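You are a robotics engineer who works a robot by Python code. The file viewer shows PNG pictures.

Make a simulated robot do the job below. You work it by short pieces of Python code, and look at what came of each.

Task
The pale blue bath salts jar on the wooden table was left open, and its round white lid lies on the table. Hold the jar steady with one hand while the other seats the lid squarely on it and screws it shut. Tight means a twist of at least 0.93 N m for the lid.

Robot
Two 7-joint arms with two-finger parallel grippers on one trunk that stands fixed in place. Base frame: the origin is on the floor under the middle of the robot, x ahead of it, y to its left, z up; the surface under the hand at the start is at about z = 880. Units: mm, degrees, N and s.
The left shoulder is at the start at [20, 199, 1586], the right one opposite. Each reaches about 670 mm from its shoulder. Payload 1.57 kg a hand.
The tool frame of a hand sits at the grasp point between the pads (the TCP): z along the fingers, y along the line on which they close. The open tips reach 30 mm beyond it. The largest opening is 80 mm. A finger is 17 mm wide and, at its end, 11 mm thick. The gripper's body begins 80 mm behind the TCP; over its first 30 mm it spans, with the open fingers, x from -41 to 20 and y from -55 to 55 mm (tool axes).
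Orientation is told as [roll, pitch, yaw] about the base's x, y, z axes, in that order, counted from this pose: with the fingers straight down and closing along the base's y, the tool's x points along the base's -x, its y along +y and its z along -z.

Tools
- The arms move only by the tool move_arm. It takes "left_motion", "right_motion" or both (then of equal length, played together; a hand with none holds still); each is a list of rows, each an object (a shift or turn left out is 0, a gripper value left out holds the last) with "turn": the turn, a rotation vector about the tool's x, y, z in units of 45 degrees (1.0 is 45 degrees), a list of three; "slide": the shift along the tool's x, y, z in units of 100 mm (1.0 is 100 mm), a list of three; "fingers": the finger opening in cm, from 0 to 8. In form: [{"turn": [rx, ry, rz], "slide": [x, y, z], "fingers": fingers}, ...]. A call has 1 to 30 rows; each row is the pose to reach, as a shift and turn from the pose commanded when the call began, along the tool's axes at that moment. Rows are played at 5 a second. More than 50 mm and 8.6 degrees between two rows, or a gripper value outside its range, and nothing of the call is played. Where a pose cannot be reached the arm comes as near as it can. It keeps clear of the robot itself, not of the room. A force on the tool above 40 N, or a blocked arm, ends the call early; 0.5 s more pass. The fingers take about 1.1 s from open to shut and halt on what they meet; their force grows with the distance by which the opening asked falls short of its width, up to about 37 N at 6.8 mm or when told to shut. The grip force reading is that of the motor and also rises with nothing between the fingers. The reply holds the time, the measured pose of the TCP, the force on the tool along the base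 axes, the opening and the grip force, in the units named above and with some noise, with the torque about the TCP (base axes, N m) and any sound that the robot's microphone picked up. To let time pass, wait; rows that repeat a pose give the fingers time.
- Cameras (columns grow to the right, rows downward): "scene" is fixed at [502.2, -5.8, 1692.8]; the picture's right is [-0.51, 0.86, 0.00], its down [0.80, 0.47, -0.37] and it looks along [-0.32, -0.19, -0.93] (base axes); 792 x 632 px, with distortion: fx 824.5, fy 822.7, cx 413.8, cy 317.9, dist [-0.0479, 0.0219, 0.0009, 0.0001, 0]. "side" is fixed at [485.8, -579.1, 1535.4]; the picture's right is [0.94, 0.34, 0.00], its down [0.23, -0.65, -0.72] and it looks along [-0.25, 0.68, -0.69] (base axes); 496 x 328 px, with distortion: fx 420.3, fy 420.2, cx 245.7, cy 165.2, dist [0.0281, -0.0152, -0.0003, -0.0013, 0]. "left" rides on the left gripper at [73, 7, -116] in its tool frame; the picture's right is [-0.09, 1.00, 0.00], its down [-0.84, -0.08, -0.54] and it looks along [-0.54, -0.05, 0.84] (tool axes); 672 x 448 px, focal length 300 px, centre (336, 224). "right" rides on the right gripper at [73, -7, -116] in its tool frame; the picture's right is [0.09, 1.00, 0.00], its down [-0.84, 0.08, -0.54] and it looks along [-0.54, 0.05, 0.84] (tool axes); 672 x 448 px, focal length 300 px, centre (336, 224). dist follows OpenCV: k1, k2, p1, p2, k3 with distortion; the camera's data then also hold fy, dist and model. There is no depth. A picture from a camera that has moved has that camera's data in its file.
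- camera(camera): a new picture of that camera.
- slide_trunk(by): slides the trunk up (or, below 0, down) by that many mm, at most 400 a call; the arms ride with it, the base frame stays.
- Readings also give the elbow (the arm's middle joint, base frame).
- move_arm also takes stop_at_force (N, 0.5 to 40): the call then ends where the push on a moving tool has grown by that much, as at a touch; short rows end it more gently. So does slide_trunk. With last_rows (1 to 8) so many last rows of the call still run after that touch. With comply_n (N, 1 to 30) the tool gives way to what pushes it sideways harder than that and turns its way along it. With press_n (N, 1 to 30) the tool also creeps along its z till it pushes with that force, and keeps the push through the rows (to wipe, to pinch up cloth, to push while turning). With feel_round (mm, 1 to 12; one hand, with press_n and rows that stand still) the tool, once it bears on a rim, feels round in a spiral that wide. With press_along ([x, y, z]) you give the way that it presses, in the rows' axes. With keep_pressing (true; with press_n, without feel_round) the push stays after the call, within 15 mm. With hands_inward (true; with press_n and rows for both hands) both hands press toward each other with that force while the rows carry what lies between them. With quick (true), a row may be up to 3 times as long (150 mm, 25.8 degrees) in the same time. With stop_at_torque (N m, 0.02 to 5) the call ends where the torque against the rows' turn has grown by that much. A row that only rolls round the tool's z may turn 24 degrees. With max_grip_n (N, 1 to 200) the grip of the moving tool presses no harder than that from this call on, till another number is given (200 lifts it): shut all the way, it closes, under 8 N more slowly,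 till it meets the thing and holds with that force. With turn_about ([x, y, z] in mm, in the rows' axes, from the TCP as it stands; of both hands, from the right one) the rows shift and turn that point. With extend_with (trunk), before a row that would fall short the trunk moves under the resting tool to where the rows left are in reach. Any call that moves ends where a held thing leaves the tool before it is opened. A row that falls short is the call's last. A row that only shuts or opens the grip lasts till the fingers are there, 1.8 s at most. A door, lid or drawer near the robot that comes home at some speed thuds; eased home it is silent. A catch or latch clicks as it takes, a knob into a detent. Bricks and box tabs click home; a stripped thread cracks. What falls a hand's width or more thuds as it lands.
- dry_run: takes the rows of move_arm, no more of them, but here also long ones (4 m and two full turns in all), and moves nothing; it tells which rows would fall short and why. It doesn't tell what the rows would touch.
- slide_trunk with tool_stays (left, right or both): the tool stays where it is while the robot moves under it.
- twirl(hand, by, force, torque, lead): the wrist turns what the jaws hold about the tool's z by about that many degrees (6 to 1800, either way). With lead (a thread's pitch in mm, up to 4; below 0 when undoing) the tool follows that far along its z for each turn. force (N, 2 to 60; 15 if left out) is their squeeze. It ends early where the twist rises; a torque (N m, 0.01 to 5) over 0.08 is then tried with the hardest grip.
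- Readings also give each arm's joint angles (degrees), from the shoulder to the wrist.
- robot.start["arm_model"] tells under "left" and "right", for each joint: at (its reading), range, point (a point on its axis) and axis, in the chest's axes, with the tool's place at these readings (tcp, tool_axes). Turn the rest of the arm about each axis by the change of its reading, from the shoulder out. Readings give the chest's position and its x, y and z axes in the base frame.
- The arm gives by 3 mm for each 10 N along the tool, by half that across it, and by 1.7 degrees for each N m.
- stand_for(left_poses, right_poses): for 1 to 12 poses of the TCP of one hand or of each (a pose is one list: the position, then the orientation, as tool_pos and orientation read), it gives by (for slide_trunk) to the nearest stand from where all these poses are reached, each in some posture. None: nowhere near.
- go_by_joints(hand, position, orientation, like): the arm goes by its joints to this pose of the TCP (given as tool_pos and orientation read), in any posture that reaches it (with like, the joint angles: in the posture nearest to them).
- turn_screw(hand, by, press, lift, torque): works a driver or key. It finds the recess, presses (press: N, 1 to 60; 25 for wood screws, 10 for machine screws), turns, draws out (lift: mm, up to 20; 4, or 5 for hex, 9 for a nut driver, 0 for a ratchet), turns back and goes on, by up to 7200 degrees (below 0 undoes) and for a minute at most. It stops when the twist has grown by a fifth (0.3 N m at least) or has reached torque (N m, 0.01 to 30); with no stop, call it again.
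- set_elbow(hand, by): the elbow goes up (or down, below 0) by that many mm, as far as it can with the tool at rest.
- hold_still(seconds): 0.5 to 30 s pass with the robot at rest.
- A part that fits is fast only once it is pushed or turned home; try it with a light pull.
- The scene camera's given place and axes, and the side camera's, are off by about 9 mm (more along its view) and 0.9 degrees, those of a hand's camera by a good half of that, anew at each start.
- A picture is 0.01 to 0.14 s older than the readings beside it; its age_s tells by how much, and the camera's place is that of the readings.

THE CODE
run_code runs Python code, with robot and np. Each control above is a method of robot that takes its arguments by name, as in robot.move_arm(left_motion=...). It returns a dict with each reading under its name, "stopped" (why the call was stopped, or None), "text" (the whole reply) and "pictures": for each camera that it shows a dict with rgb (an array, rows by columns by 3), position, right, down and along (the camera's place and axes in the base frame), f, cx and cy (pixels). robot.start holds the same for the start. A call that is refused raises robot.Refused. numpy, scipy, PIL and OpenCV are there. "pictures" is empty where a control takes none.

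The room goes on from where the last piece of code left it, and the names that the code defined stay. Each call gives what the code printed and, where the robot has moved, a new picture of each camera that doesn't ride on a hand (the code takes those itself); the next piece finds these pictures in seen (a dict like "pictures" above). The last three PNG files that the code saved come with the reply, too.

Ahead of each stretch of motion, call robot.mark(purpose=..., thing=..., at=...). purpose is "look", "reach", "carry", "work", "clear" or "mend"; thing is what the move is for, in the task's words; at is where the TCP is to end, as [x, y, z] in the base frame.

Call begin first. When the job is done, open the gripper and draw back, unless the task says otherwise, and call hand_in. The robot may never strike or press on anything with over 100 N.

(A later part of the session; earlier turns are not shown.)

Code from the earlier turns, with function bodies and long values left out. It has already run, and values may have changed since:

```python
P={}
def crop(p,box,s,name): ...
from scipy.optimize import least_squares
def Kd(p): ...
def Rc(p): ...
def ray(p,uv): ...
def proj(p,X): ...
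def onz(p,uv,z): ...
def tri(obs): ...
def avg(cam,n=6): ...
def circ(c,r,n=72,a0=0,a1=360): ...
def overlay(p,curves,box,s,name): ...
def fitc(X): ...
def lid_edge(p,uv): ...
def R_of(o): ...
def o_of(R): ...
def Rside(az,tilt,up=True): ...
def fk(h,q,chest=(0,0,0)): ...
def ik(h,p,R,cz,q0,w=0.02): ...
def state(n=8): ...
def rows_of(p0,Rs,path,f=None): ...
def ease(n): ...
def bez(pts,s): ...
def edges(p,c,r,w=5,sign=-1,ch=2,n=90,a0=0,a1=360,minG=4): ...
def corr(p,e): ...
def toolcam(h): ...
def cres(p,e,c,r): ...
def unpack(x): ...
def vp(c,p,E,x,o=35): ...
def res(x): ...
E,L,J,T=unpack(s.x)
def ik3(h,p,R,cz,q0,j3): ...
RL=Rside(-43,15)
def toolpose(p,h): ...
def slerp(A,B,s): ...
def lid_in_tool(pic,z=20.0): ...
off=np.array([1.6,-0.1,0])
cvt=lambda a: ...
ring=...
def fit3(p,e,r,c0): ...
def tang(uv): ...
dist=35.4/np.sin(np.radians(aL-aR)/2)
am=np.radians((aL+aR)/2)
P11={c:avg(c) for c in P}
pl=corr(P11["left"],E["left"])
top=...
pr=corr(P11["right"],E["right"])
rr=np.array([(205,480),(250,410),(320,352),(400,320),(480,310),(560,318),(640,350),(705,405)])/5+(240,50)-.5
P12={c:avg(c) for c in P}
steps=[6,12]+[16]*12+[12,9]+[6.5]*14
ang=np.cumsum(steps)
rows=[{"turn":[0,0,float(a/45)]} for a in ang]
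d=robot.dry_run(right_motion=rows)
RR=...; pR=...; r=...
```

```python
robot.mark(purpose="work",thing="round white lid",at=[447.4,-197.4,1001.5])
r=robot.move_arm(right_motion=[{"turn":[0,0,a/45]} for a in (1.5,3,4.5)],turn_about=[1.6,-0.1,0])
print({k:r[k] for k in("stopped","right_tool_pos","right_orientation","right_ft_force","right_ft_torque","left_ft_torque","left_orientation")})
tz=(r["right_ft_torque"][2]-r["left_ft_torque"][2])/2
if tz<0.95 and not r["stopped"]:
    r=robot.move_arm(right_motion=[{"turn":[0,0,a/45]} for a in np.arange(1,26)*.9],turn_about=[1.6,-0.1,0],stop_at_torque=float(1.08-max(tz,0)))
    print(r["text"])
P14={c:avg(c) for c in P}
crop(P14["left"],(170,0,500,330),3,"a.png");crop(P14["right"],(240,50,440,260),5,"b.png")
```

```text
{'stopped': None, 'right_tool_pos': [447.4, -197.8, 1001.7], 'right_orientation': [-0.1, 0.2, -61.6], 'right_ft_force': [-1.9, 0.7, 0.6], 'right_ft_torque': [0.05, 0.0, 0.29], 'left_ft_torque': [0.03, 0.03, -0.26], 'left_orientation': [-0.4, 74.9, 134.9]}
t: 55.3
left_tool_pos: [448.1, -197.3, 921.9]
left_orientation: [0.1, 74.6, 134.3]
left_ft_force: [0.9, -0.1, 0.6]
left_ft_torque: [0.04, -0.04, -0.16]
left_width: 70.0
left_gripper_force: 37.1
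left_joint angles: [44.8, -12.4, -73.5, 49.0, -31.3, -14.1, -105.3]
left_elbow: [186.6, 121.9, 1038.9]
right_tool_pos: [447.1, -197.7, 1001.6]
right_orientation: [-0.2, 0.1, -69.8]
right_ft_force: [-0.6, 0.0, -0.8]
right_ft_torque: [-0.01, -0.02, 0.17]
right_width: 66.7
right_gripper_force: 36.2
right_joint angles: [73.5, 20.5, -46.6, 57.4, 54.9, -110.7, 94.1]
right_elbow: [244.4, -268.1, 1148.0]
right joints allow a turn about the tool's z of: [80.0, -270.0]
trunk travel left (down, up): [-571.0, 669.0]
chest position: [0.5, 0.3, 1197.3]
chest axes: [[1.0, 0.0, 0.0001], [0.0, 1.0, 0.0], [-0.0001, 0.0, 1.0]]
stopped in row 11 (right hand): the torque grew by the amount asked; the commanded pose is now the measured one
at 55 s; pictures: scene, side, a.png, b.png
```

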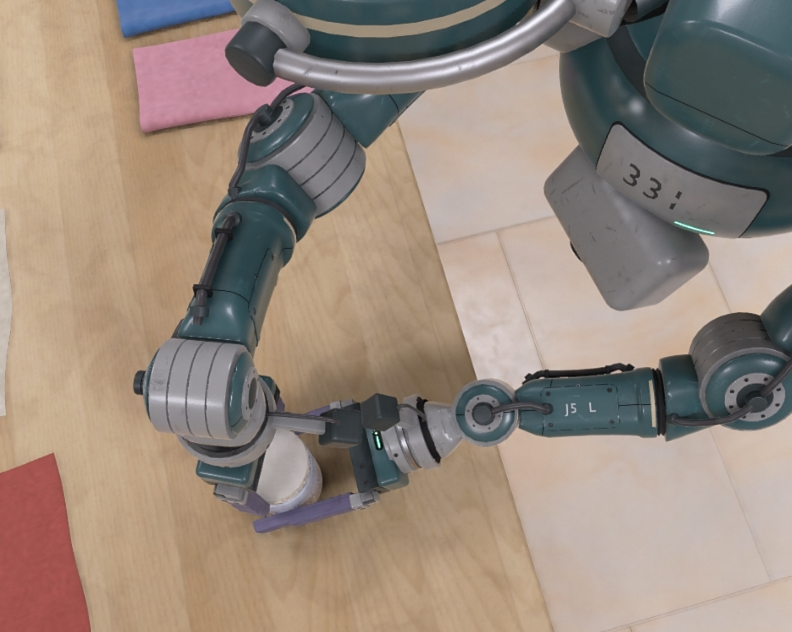

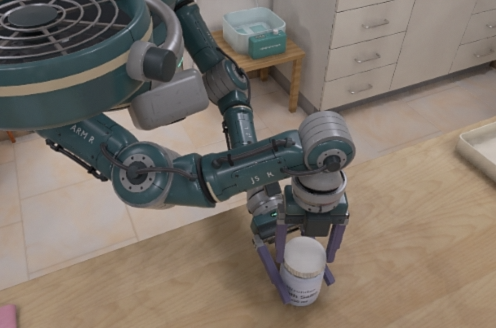

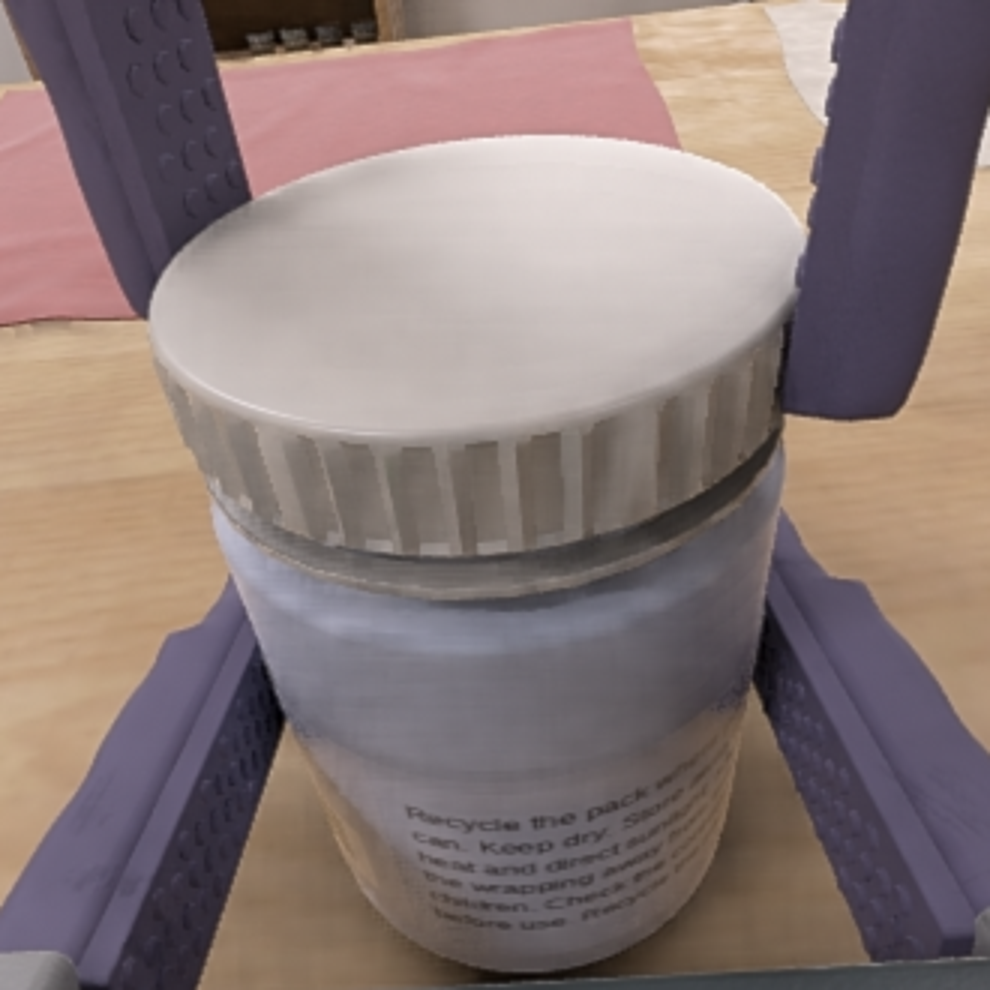

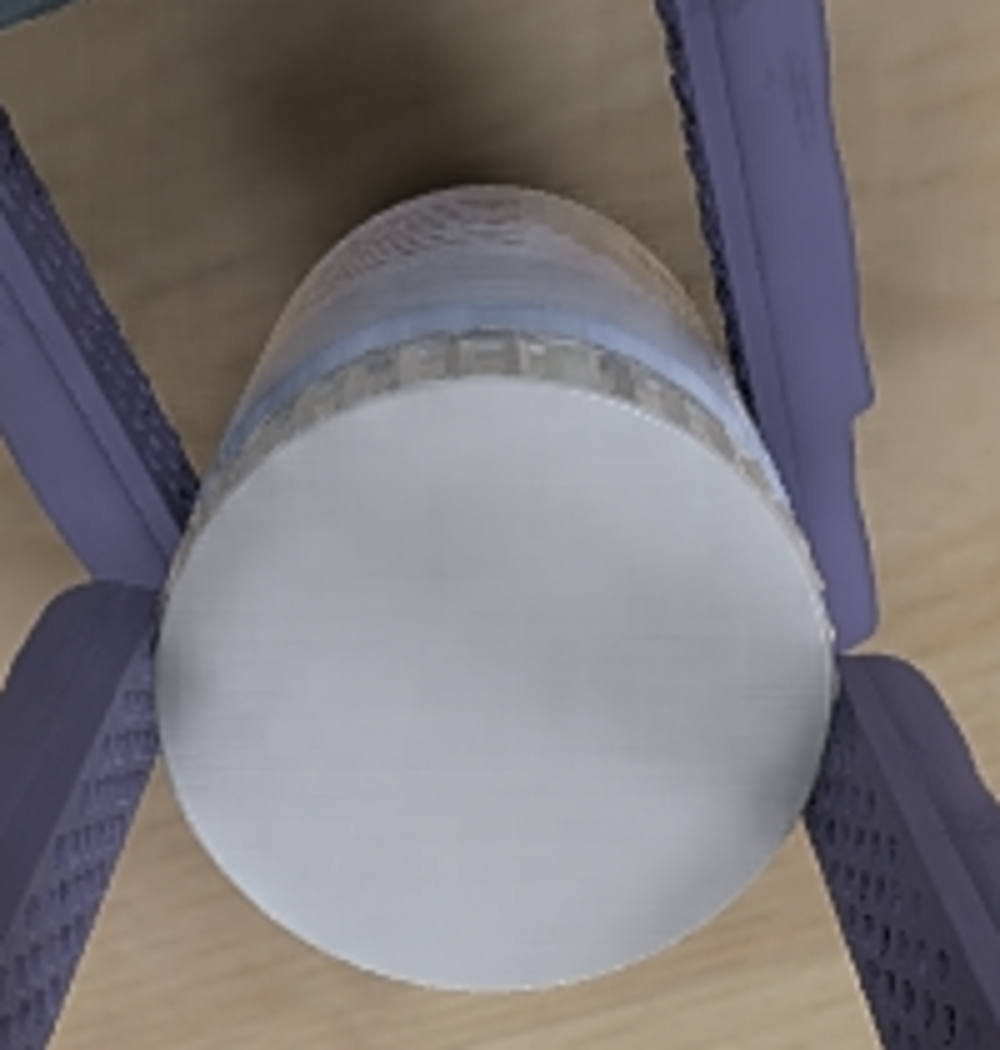

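```python
r=robot.move_arm(right_motion=[{"turn":[0,0,a/45]} for a in (1.5,3,4.2,5.2)],turn_about=[1.6,-0.1,0]); print(r["text"])
P15={c:avg(c) for c in P}
crop(P15["left"],(170,0,500,330),3,"a.png")
```

```text
t: 56.4
left_tool_pos: [447.9, -197.9, 921.9]
left_orientation: [1.0, 74.5, 133.3]
left_ft_force: [0.9, 1.7, 3.3]
left_ft_torque: [-0.06, 0.19, -1.12]
left_width: 70.0
left_gripper_force: 37.3
left_joint angles: [46.1, -11.6, -74.9, 48.8, -29.3, -11.9, -105.4]
left_elbow: [190.8, 127.8, 1042.8]
right_tool_pos: [447.2, -196.8, 1000.5]
right_orientation: [-0.3, -0.1, -72.8]
right_ft_force: [-2.2, -1.7, 0.2]
right_ft_torque: [-0.02, -0.04, 1.2]
right_width: 66.7
right_gripper_force: 36.8
right_joint angles: [73.2, 20.3, -46.1, 57.7, 54.3, -111.1, 97.3]
right_elbow: [247.9, -263.4, 1145.8]
right joints allow a turn about the tool's z of: [70.0, -270.0]
trunk travel left (down, up): [-571.0, 669.0]
chest position: [0.5, 0.3, 1197.3]
chest axes: [[1.0, 0.0, 0.0], [0.0, 1.0, 0.0], [0.0, 0.0, 1.0]]
at 56 s; pictures: scene, side, a.png
```

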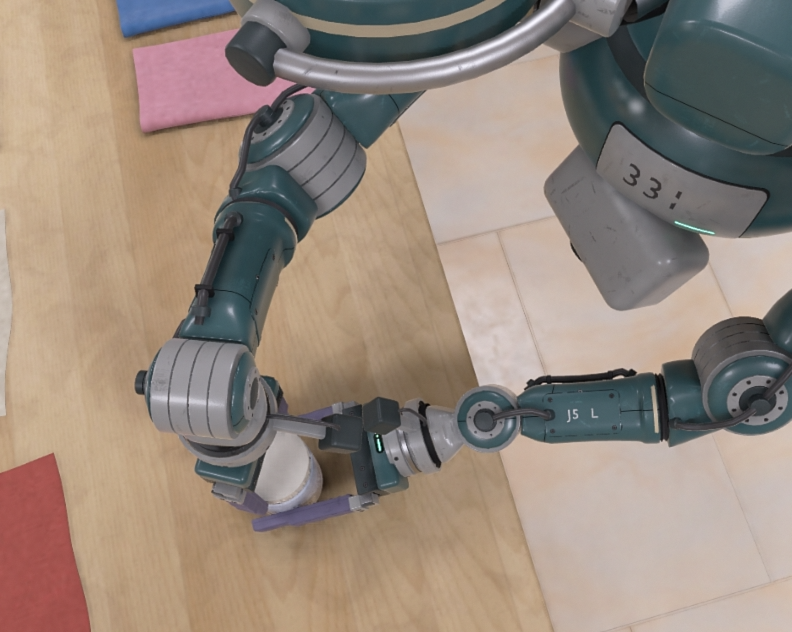

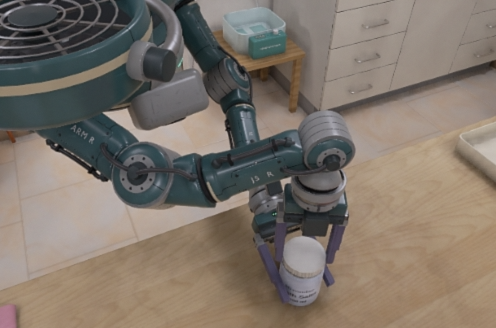

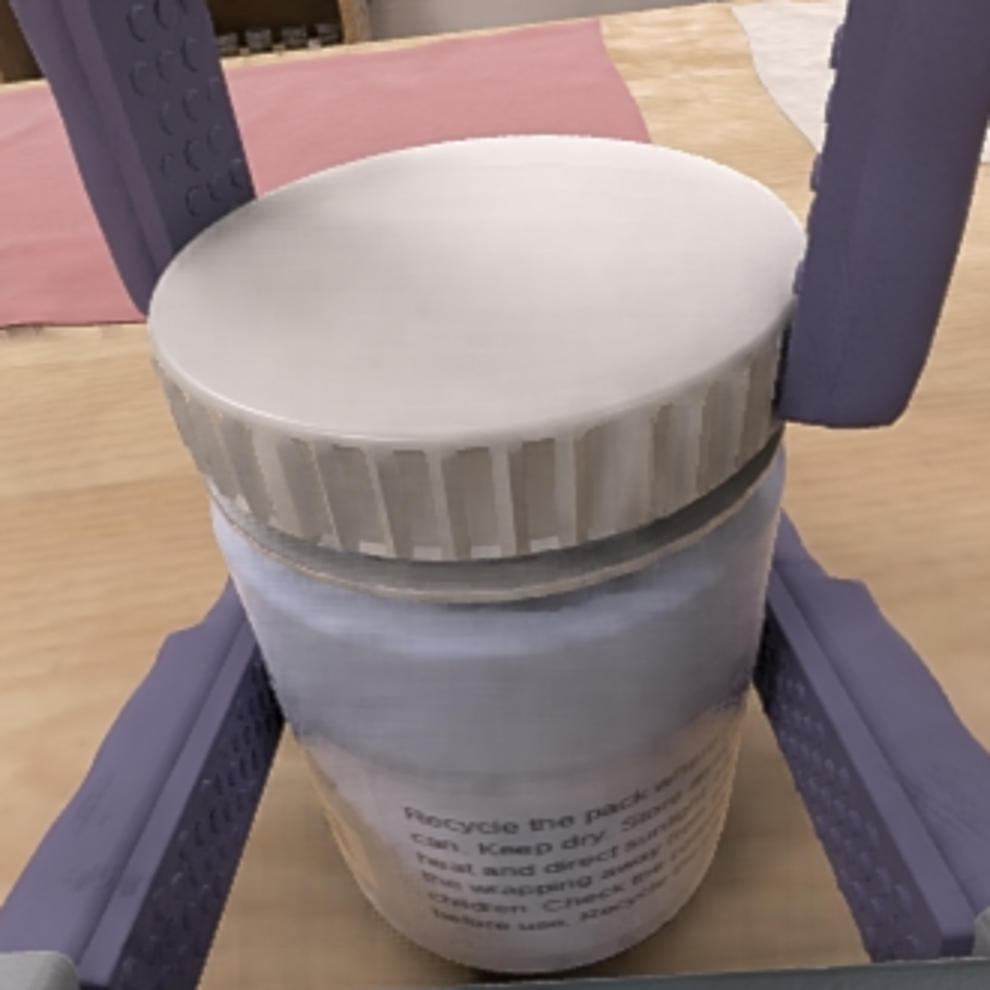

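```python
pR=np.array(r["right_tool_pos"]); RR=R_of([0,0,-75])
gR=np.array([400,-250,1075.])
rp=[(pR,RR)]*2+[(bez([pR,pR+(0,0,50),pR+(0,0,70),gR],s),RR) for s in ease(15)]
rr_=rows_of(pR,RR,rp,8)
pL,RLc=toolpose(P15["left"],"left"); RLc=RL
back=-RL[:,2].copy(); back[2]=0; back/=np.linalg.norm(back); gL=pL+130*back+(0,0,22)
lp=[(pL,RLc)]*7+[(pL+(gL-pL)*s,RLc) for s in ease(10)]
lr_=rows_of(pL,RLc,lp,[0]*3+[8]*14)
d=robot.dry_run(left_motion=lr_,right_motion=rr_); print(d["text"]); print(np.array([p for p,_ in rp]))
if "every row" in d["text"]:
    robot.mark(purpose="clear",thing="round white lid",at=gR.tolist())
    r=robot.move_arm(right_motion=[{"fingers":8}]); print(r["stopped"],r["right_width"],r["right_ft_torque"],r["left_ft_torque"])
    rr_=rr_[2:]; lr_=rows_of(pL,RLc,lp[2:],8)
    robot.mark(purpose="clear",thing="pale blue bath salts jar",at=gL.tolist())
    r=robot.move_arm(left_motion=lr_,right_motion=rr_); print(r["text"])
    P16={c:avg(c) for c in P}
    crop(P16["left"],(250,0,430,200),5,"a.png"); crop(P16["side"],(240,210,360,320),7,"b.png")
```

```text
every row is in reach
[[ 447.2  -196.8  1000.5 ]
 [ 447.2  -196.8  1000.5 ]
 [ 447.2  -196.8  1004.98]
 [ 447.18 -196.82 1011.22]
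 [ 447.09 -196.92 1018.77]
 [ 446.82 -197.23 1027.12]
 [ 446.17 -197.96 1035.68]
 [ 444.91 -199.38 1043.93]
 [ 442.77 -201.79 1051.43]
 [ 439.53 -205.44 1057.91]
 [ 435.09 -210.45 1063.2 ]
 [ 429.52 -216.73 1067.29]
 [ 423.11 -223.95 1070.29]
 [ 416.34 -231.58 1072.37]
 [ 409.81 -238.94 1073.72]
 [ 404.18 -245.29 1074.55]
 [ 400.   -250.   1075.  ]]
None 80.1 [0.0, 0.01, 0.0] [0.15, 0.03, -0.01]
t: 60.8
left_tool_pos: [358.6, -105.3, 944.5]
left_orientation: [-0.2, 74.5, 134.2]
left_ft_force: [0.0, 0.8, 0.2]
left_ft_torque: [-0.03, 0.01, -0.02]
left_width: 80.0
left_gripper_force: 0.1
left_joint angles: [38.0, 19.9, -82.3, 105.6, -23.2, -39.3, -112.0]
left_elbow: [168.6, 255.8, 1012.5]
right_tool_pos: [400.2, -250.6, 1076.5]
right_orientation: [-0.3, 0.0, -74.4]
right_ft_force: [0.1, 0.0, 0.7]
right_ft_torque: [0.02, 0.0, 0.0]
right_width: 80.1
right_gripper_force: 0.1
right_joint angles: [90.4, 42.0, -68.4, 75.8, 84.7, -111.6, 107.3]
right_elbow: [212.4, -340.6, 1211.6]
left joints allow a turn about the tool's z of: [130.0, -180.0]
right joints allow a turn about the tool's z of: [60.0, -100.0]
trunk travel left (down, up): [-571.0, 669.0]
chest position: [0.0, 0.1, 1198.3]
chest axes: [[1.0, 0.0, 0.0], [0.0, 1.0, 0.0], [0.0, 0.0, 1.0]]
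at 61 s; pictures: scene, side, a.png, b.png
```

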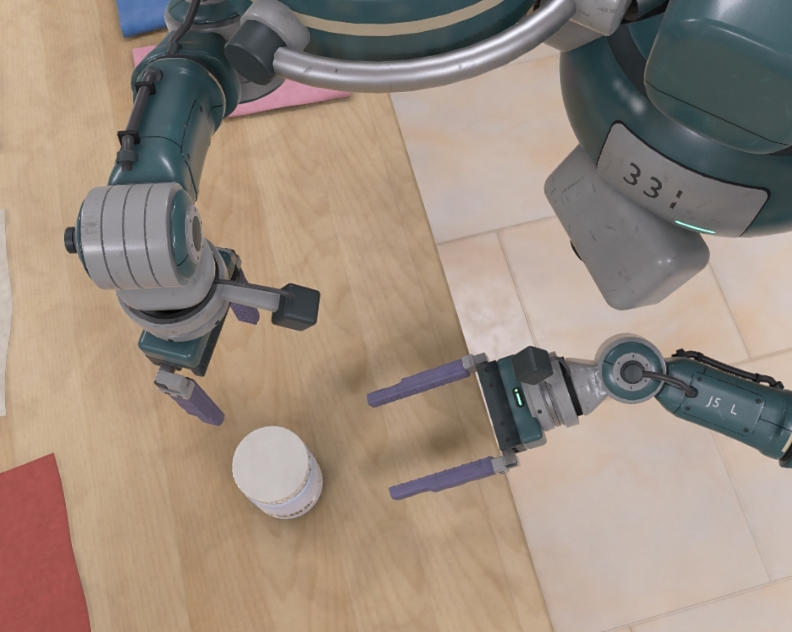

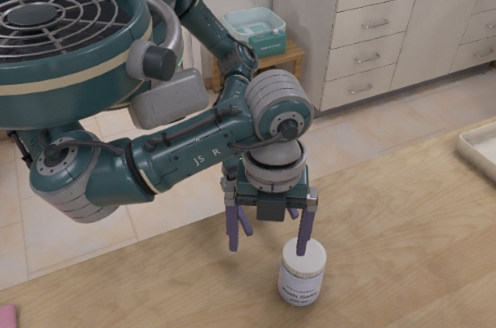

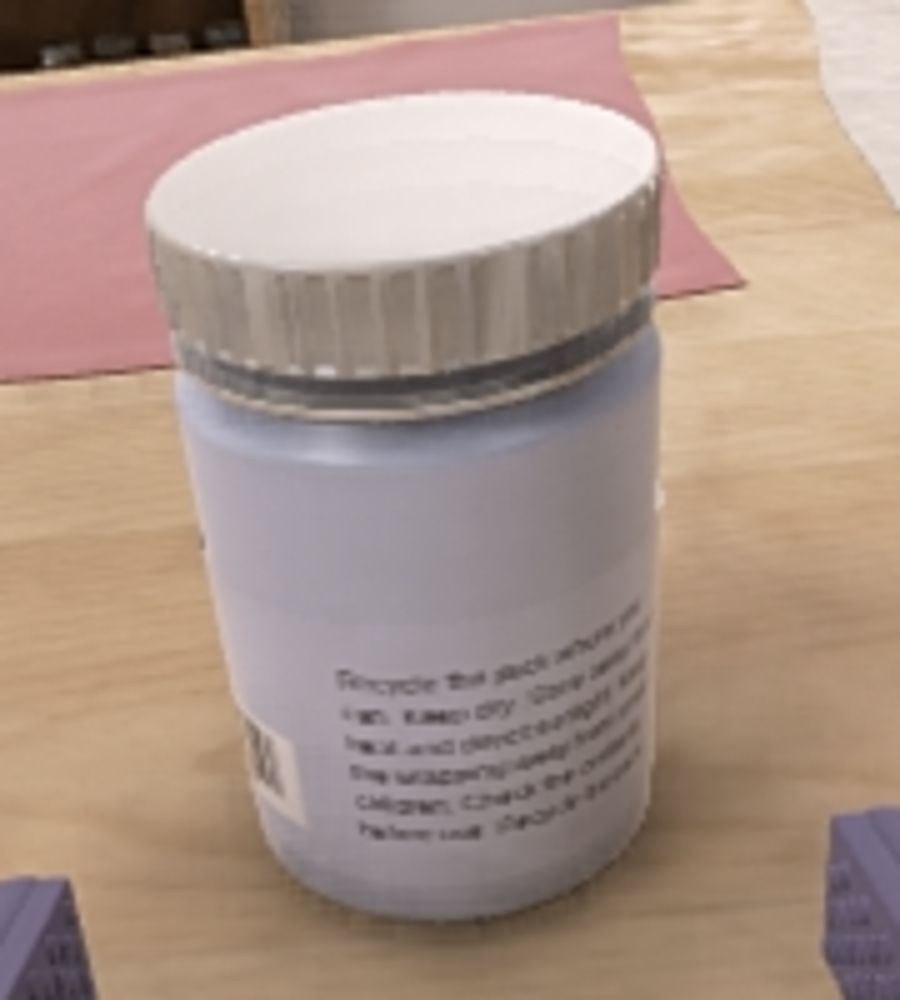

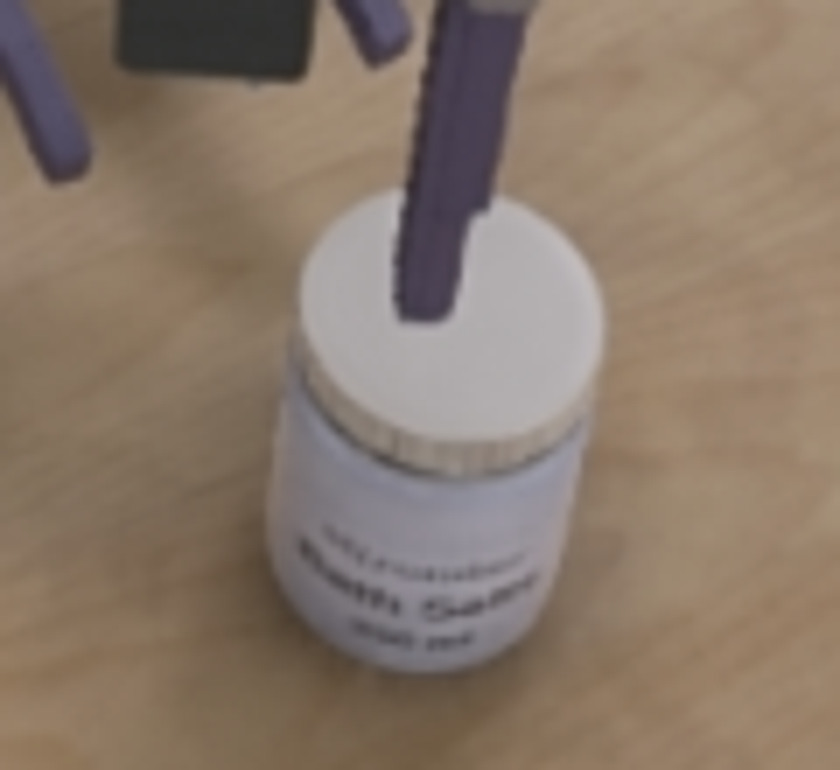

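Request:
hand_in()

```text
Handed in.
```

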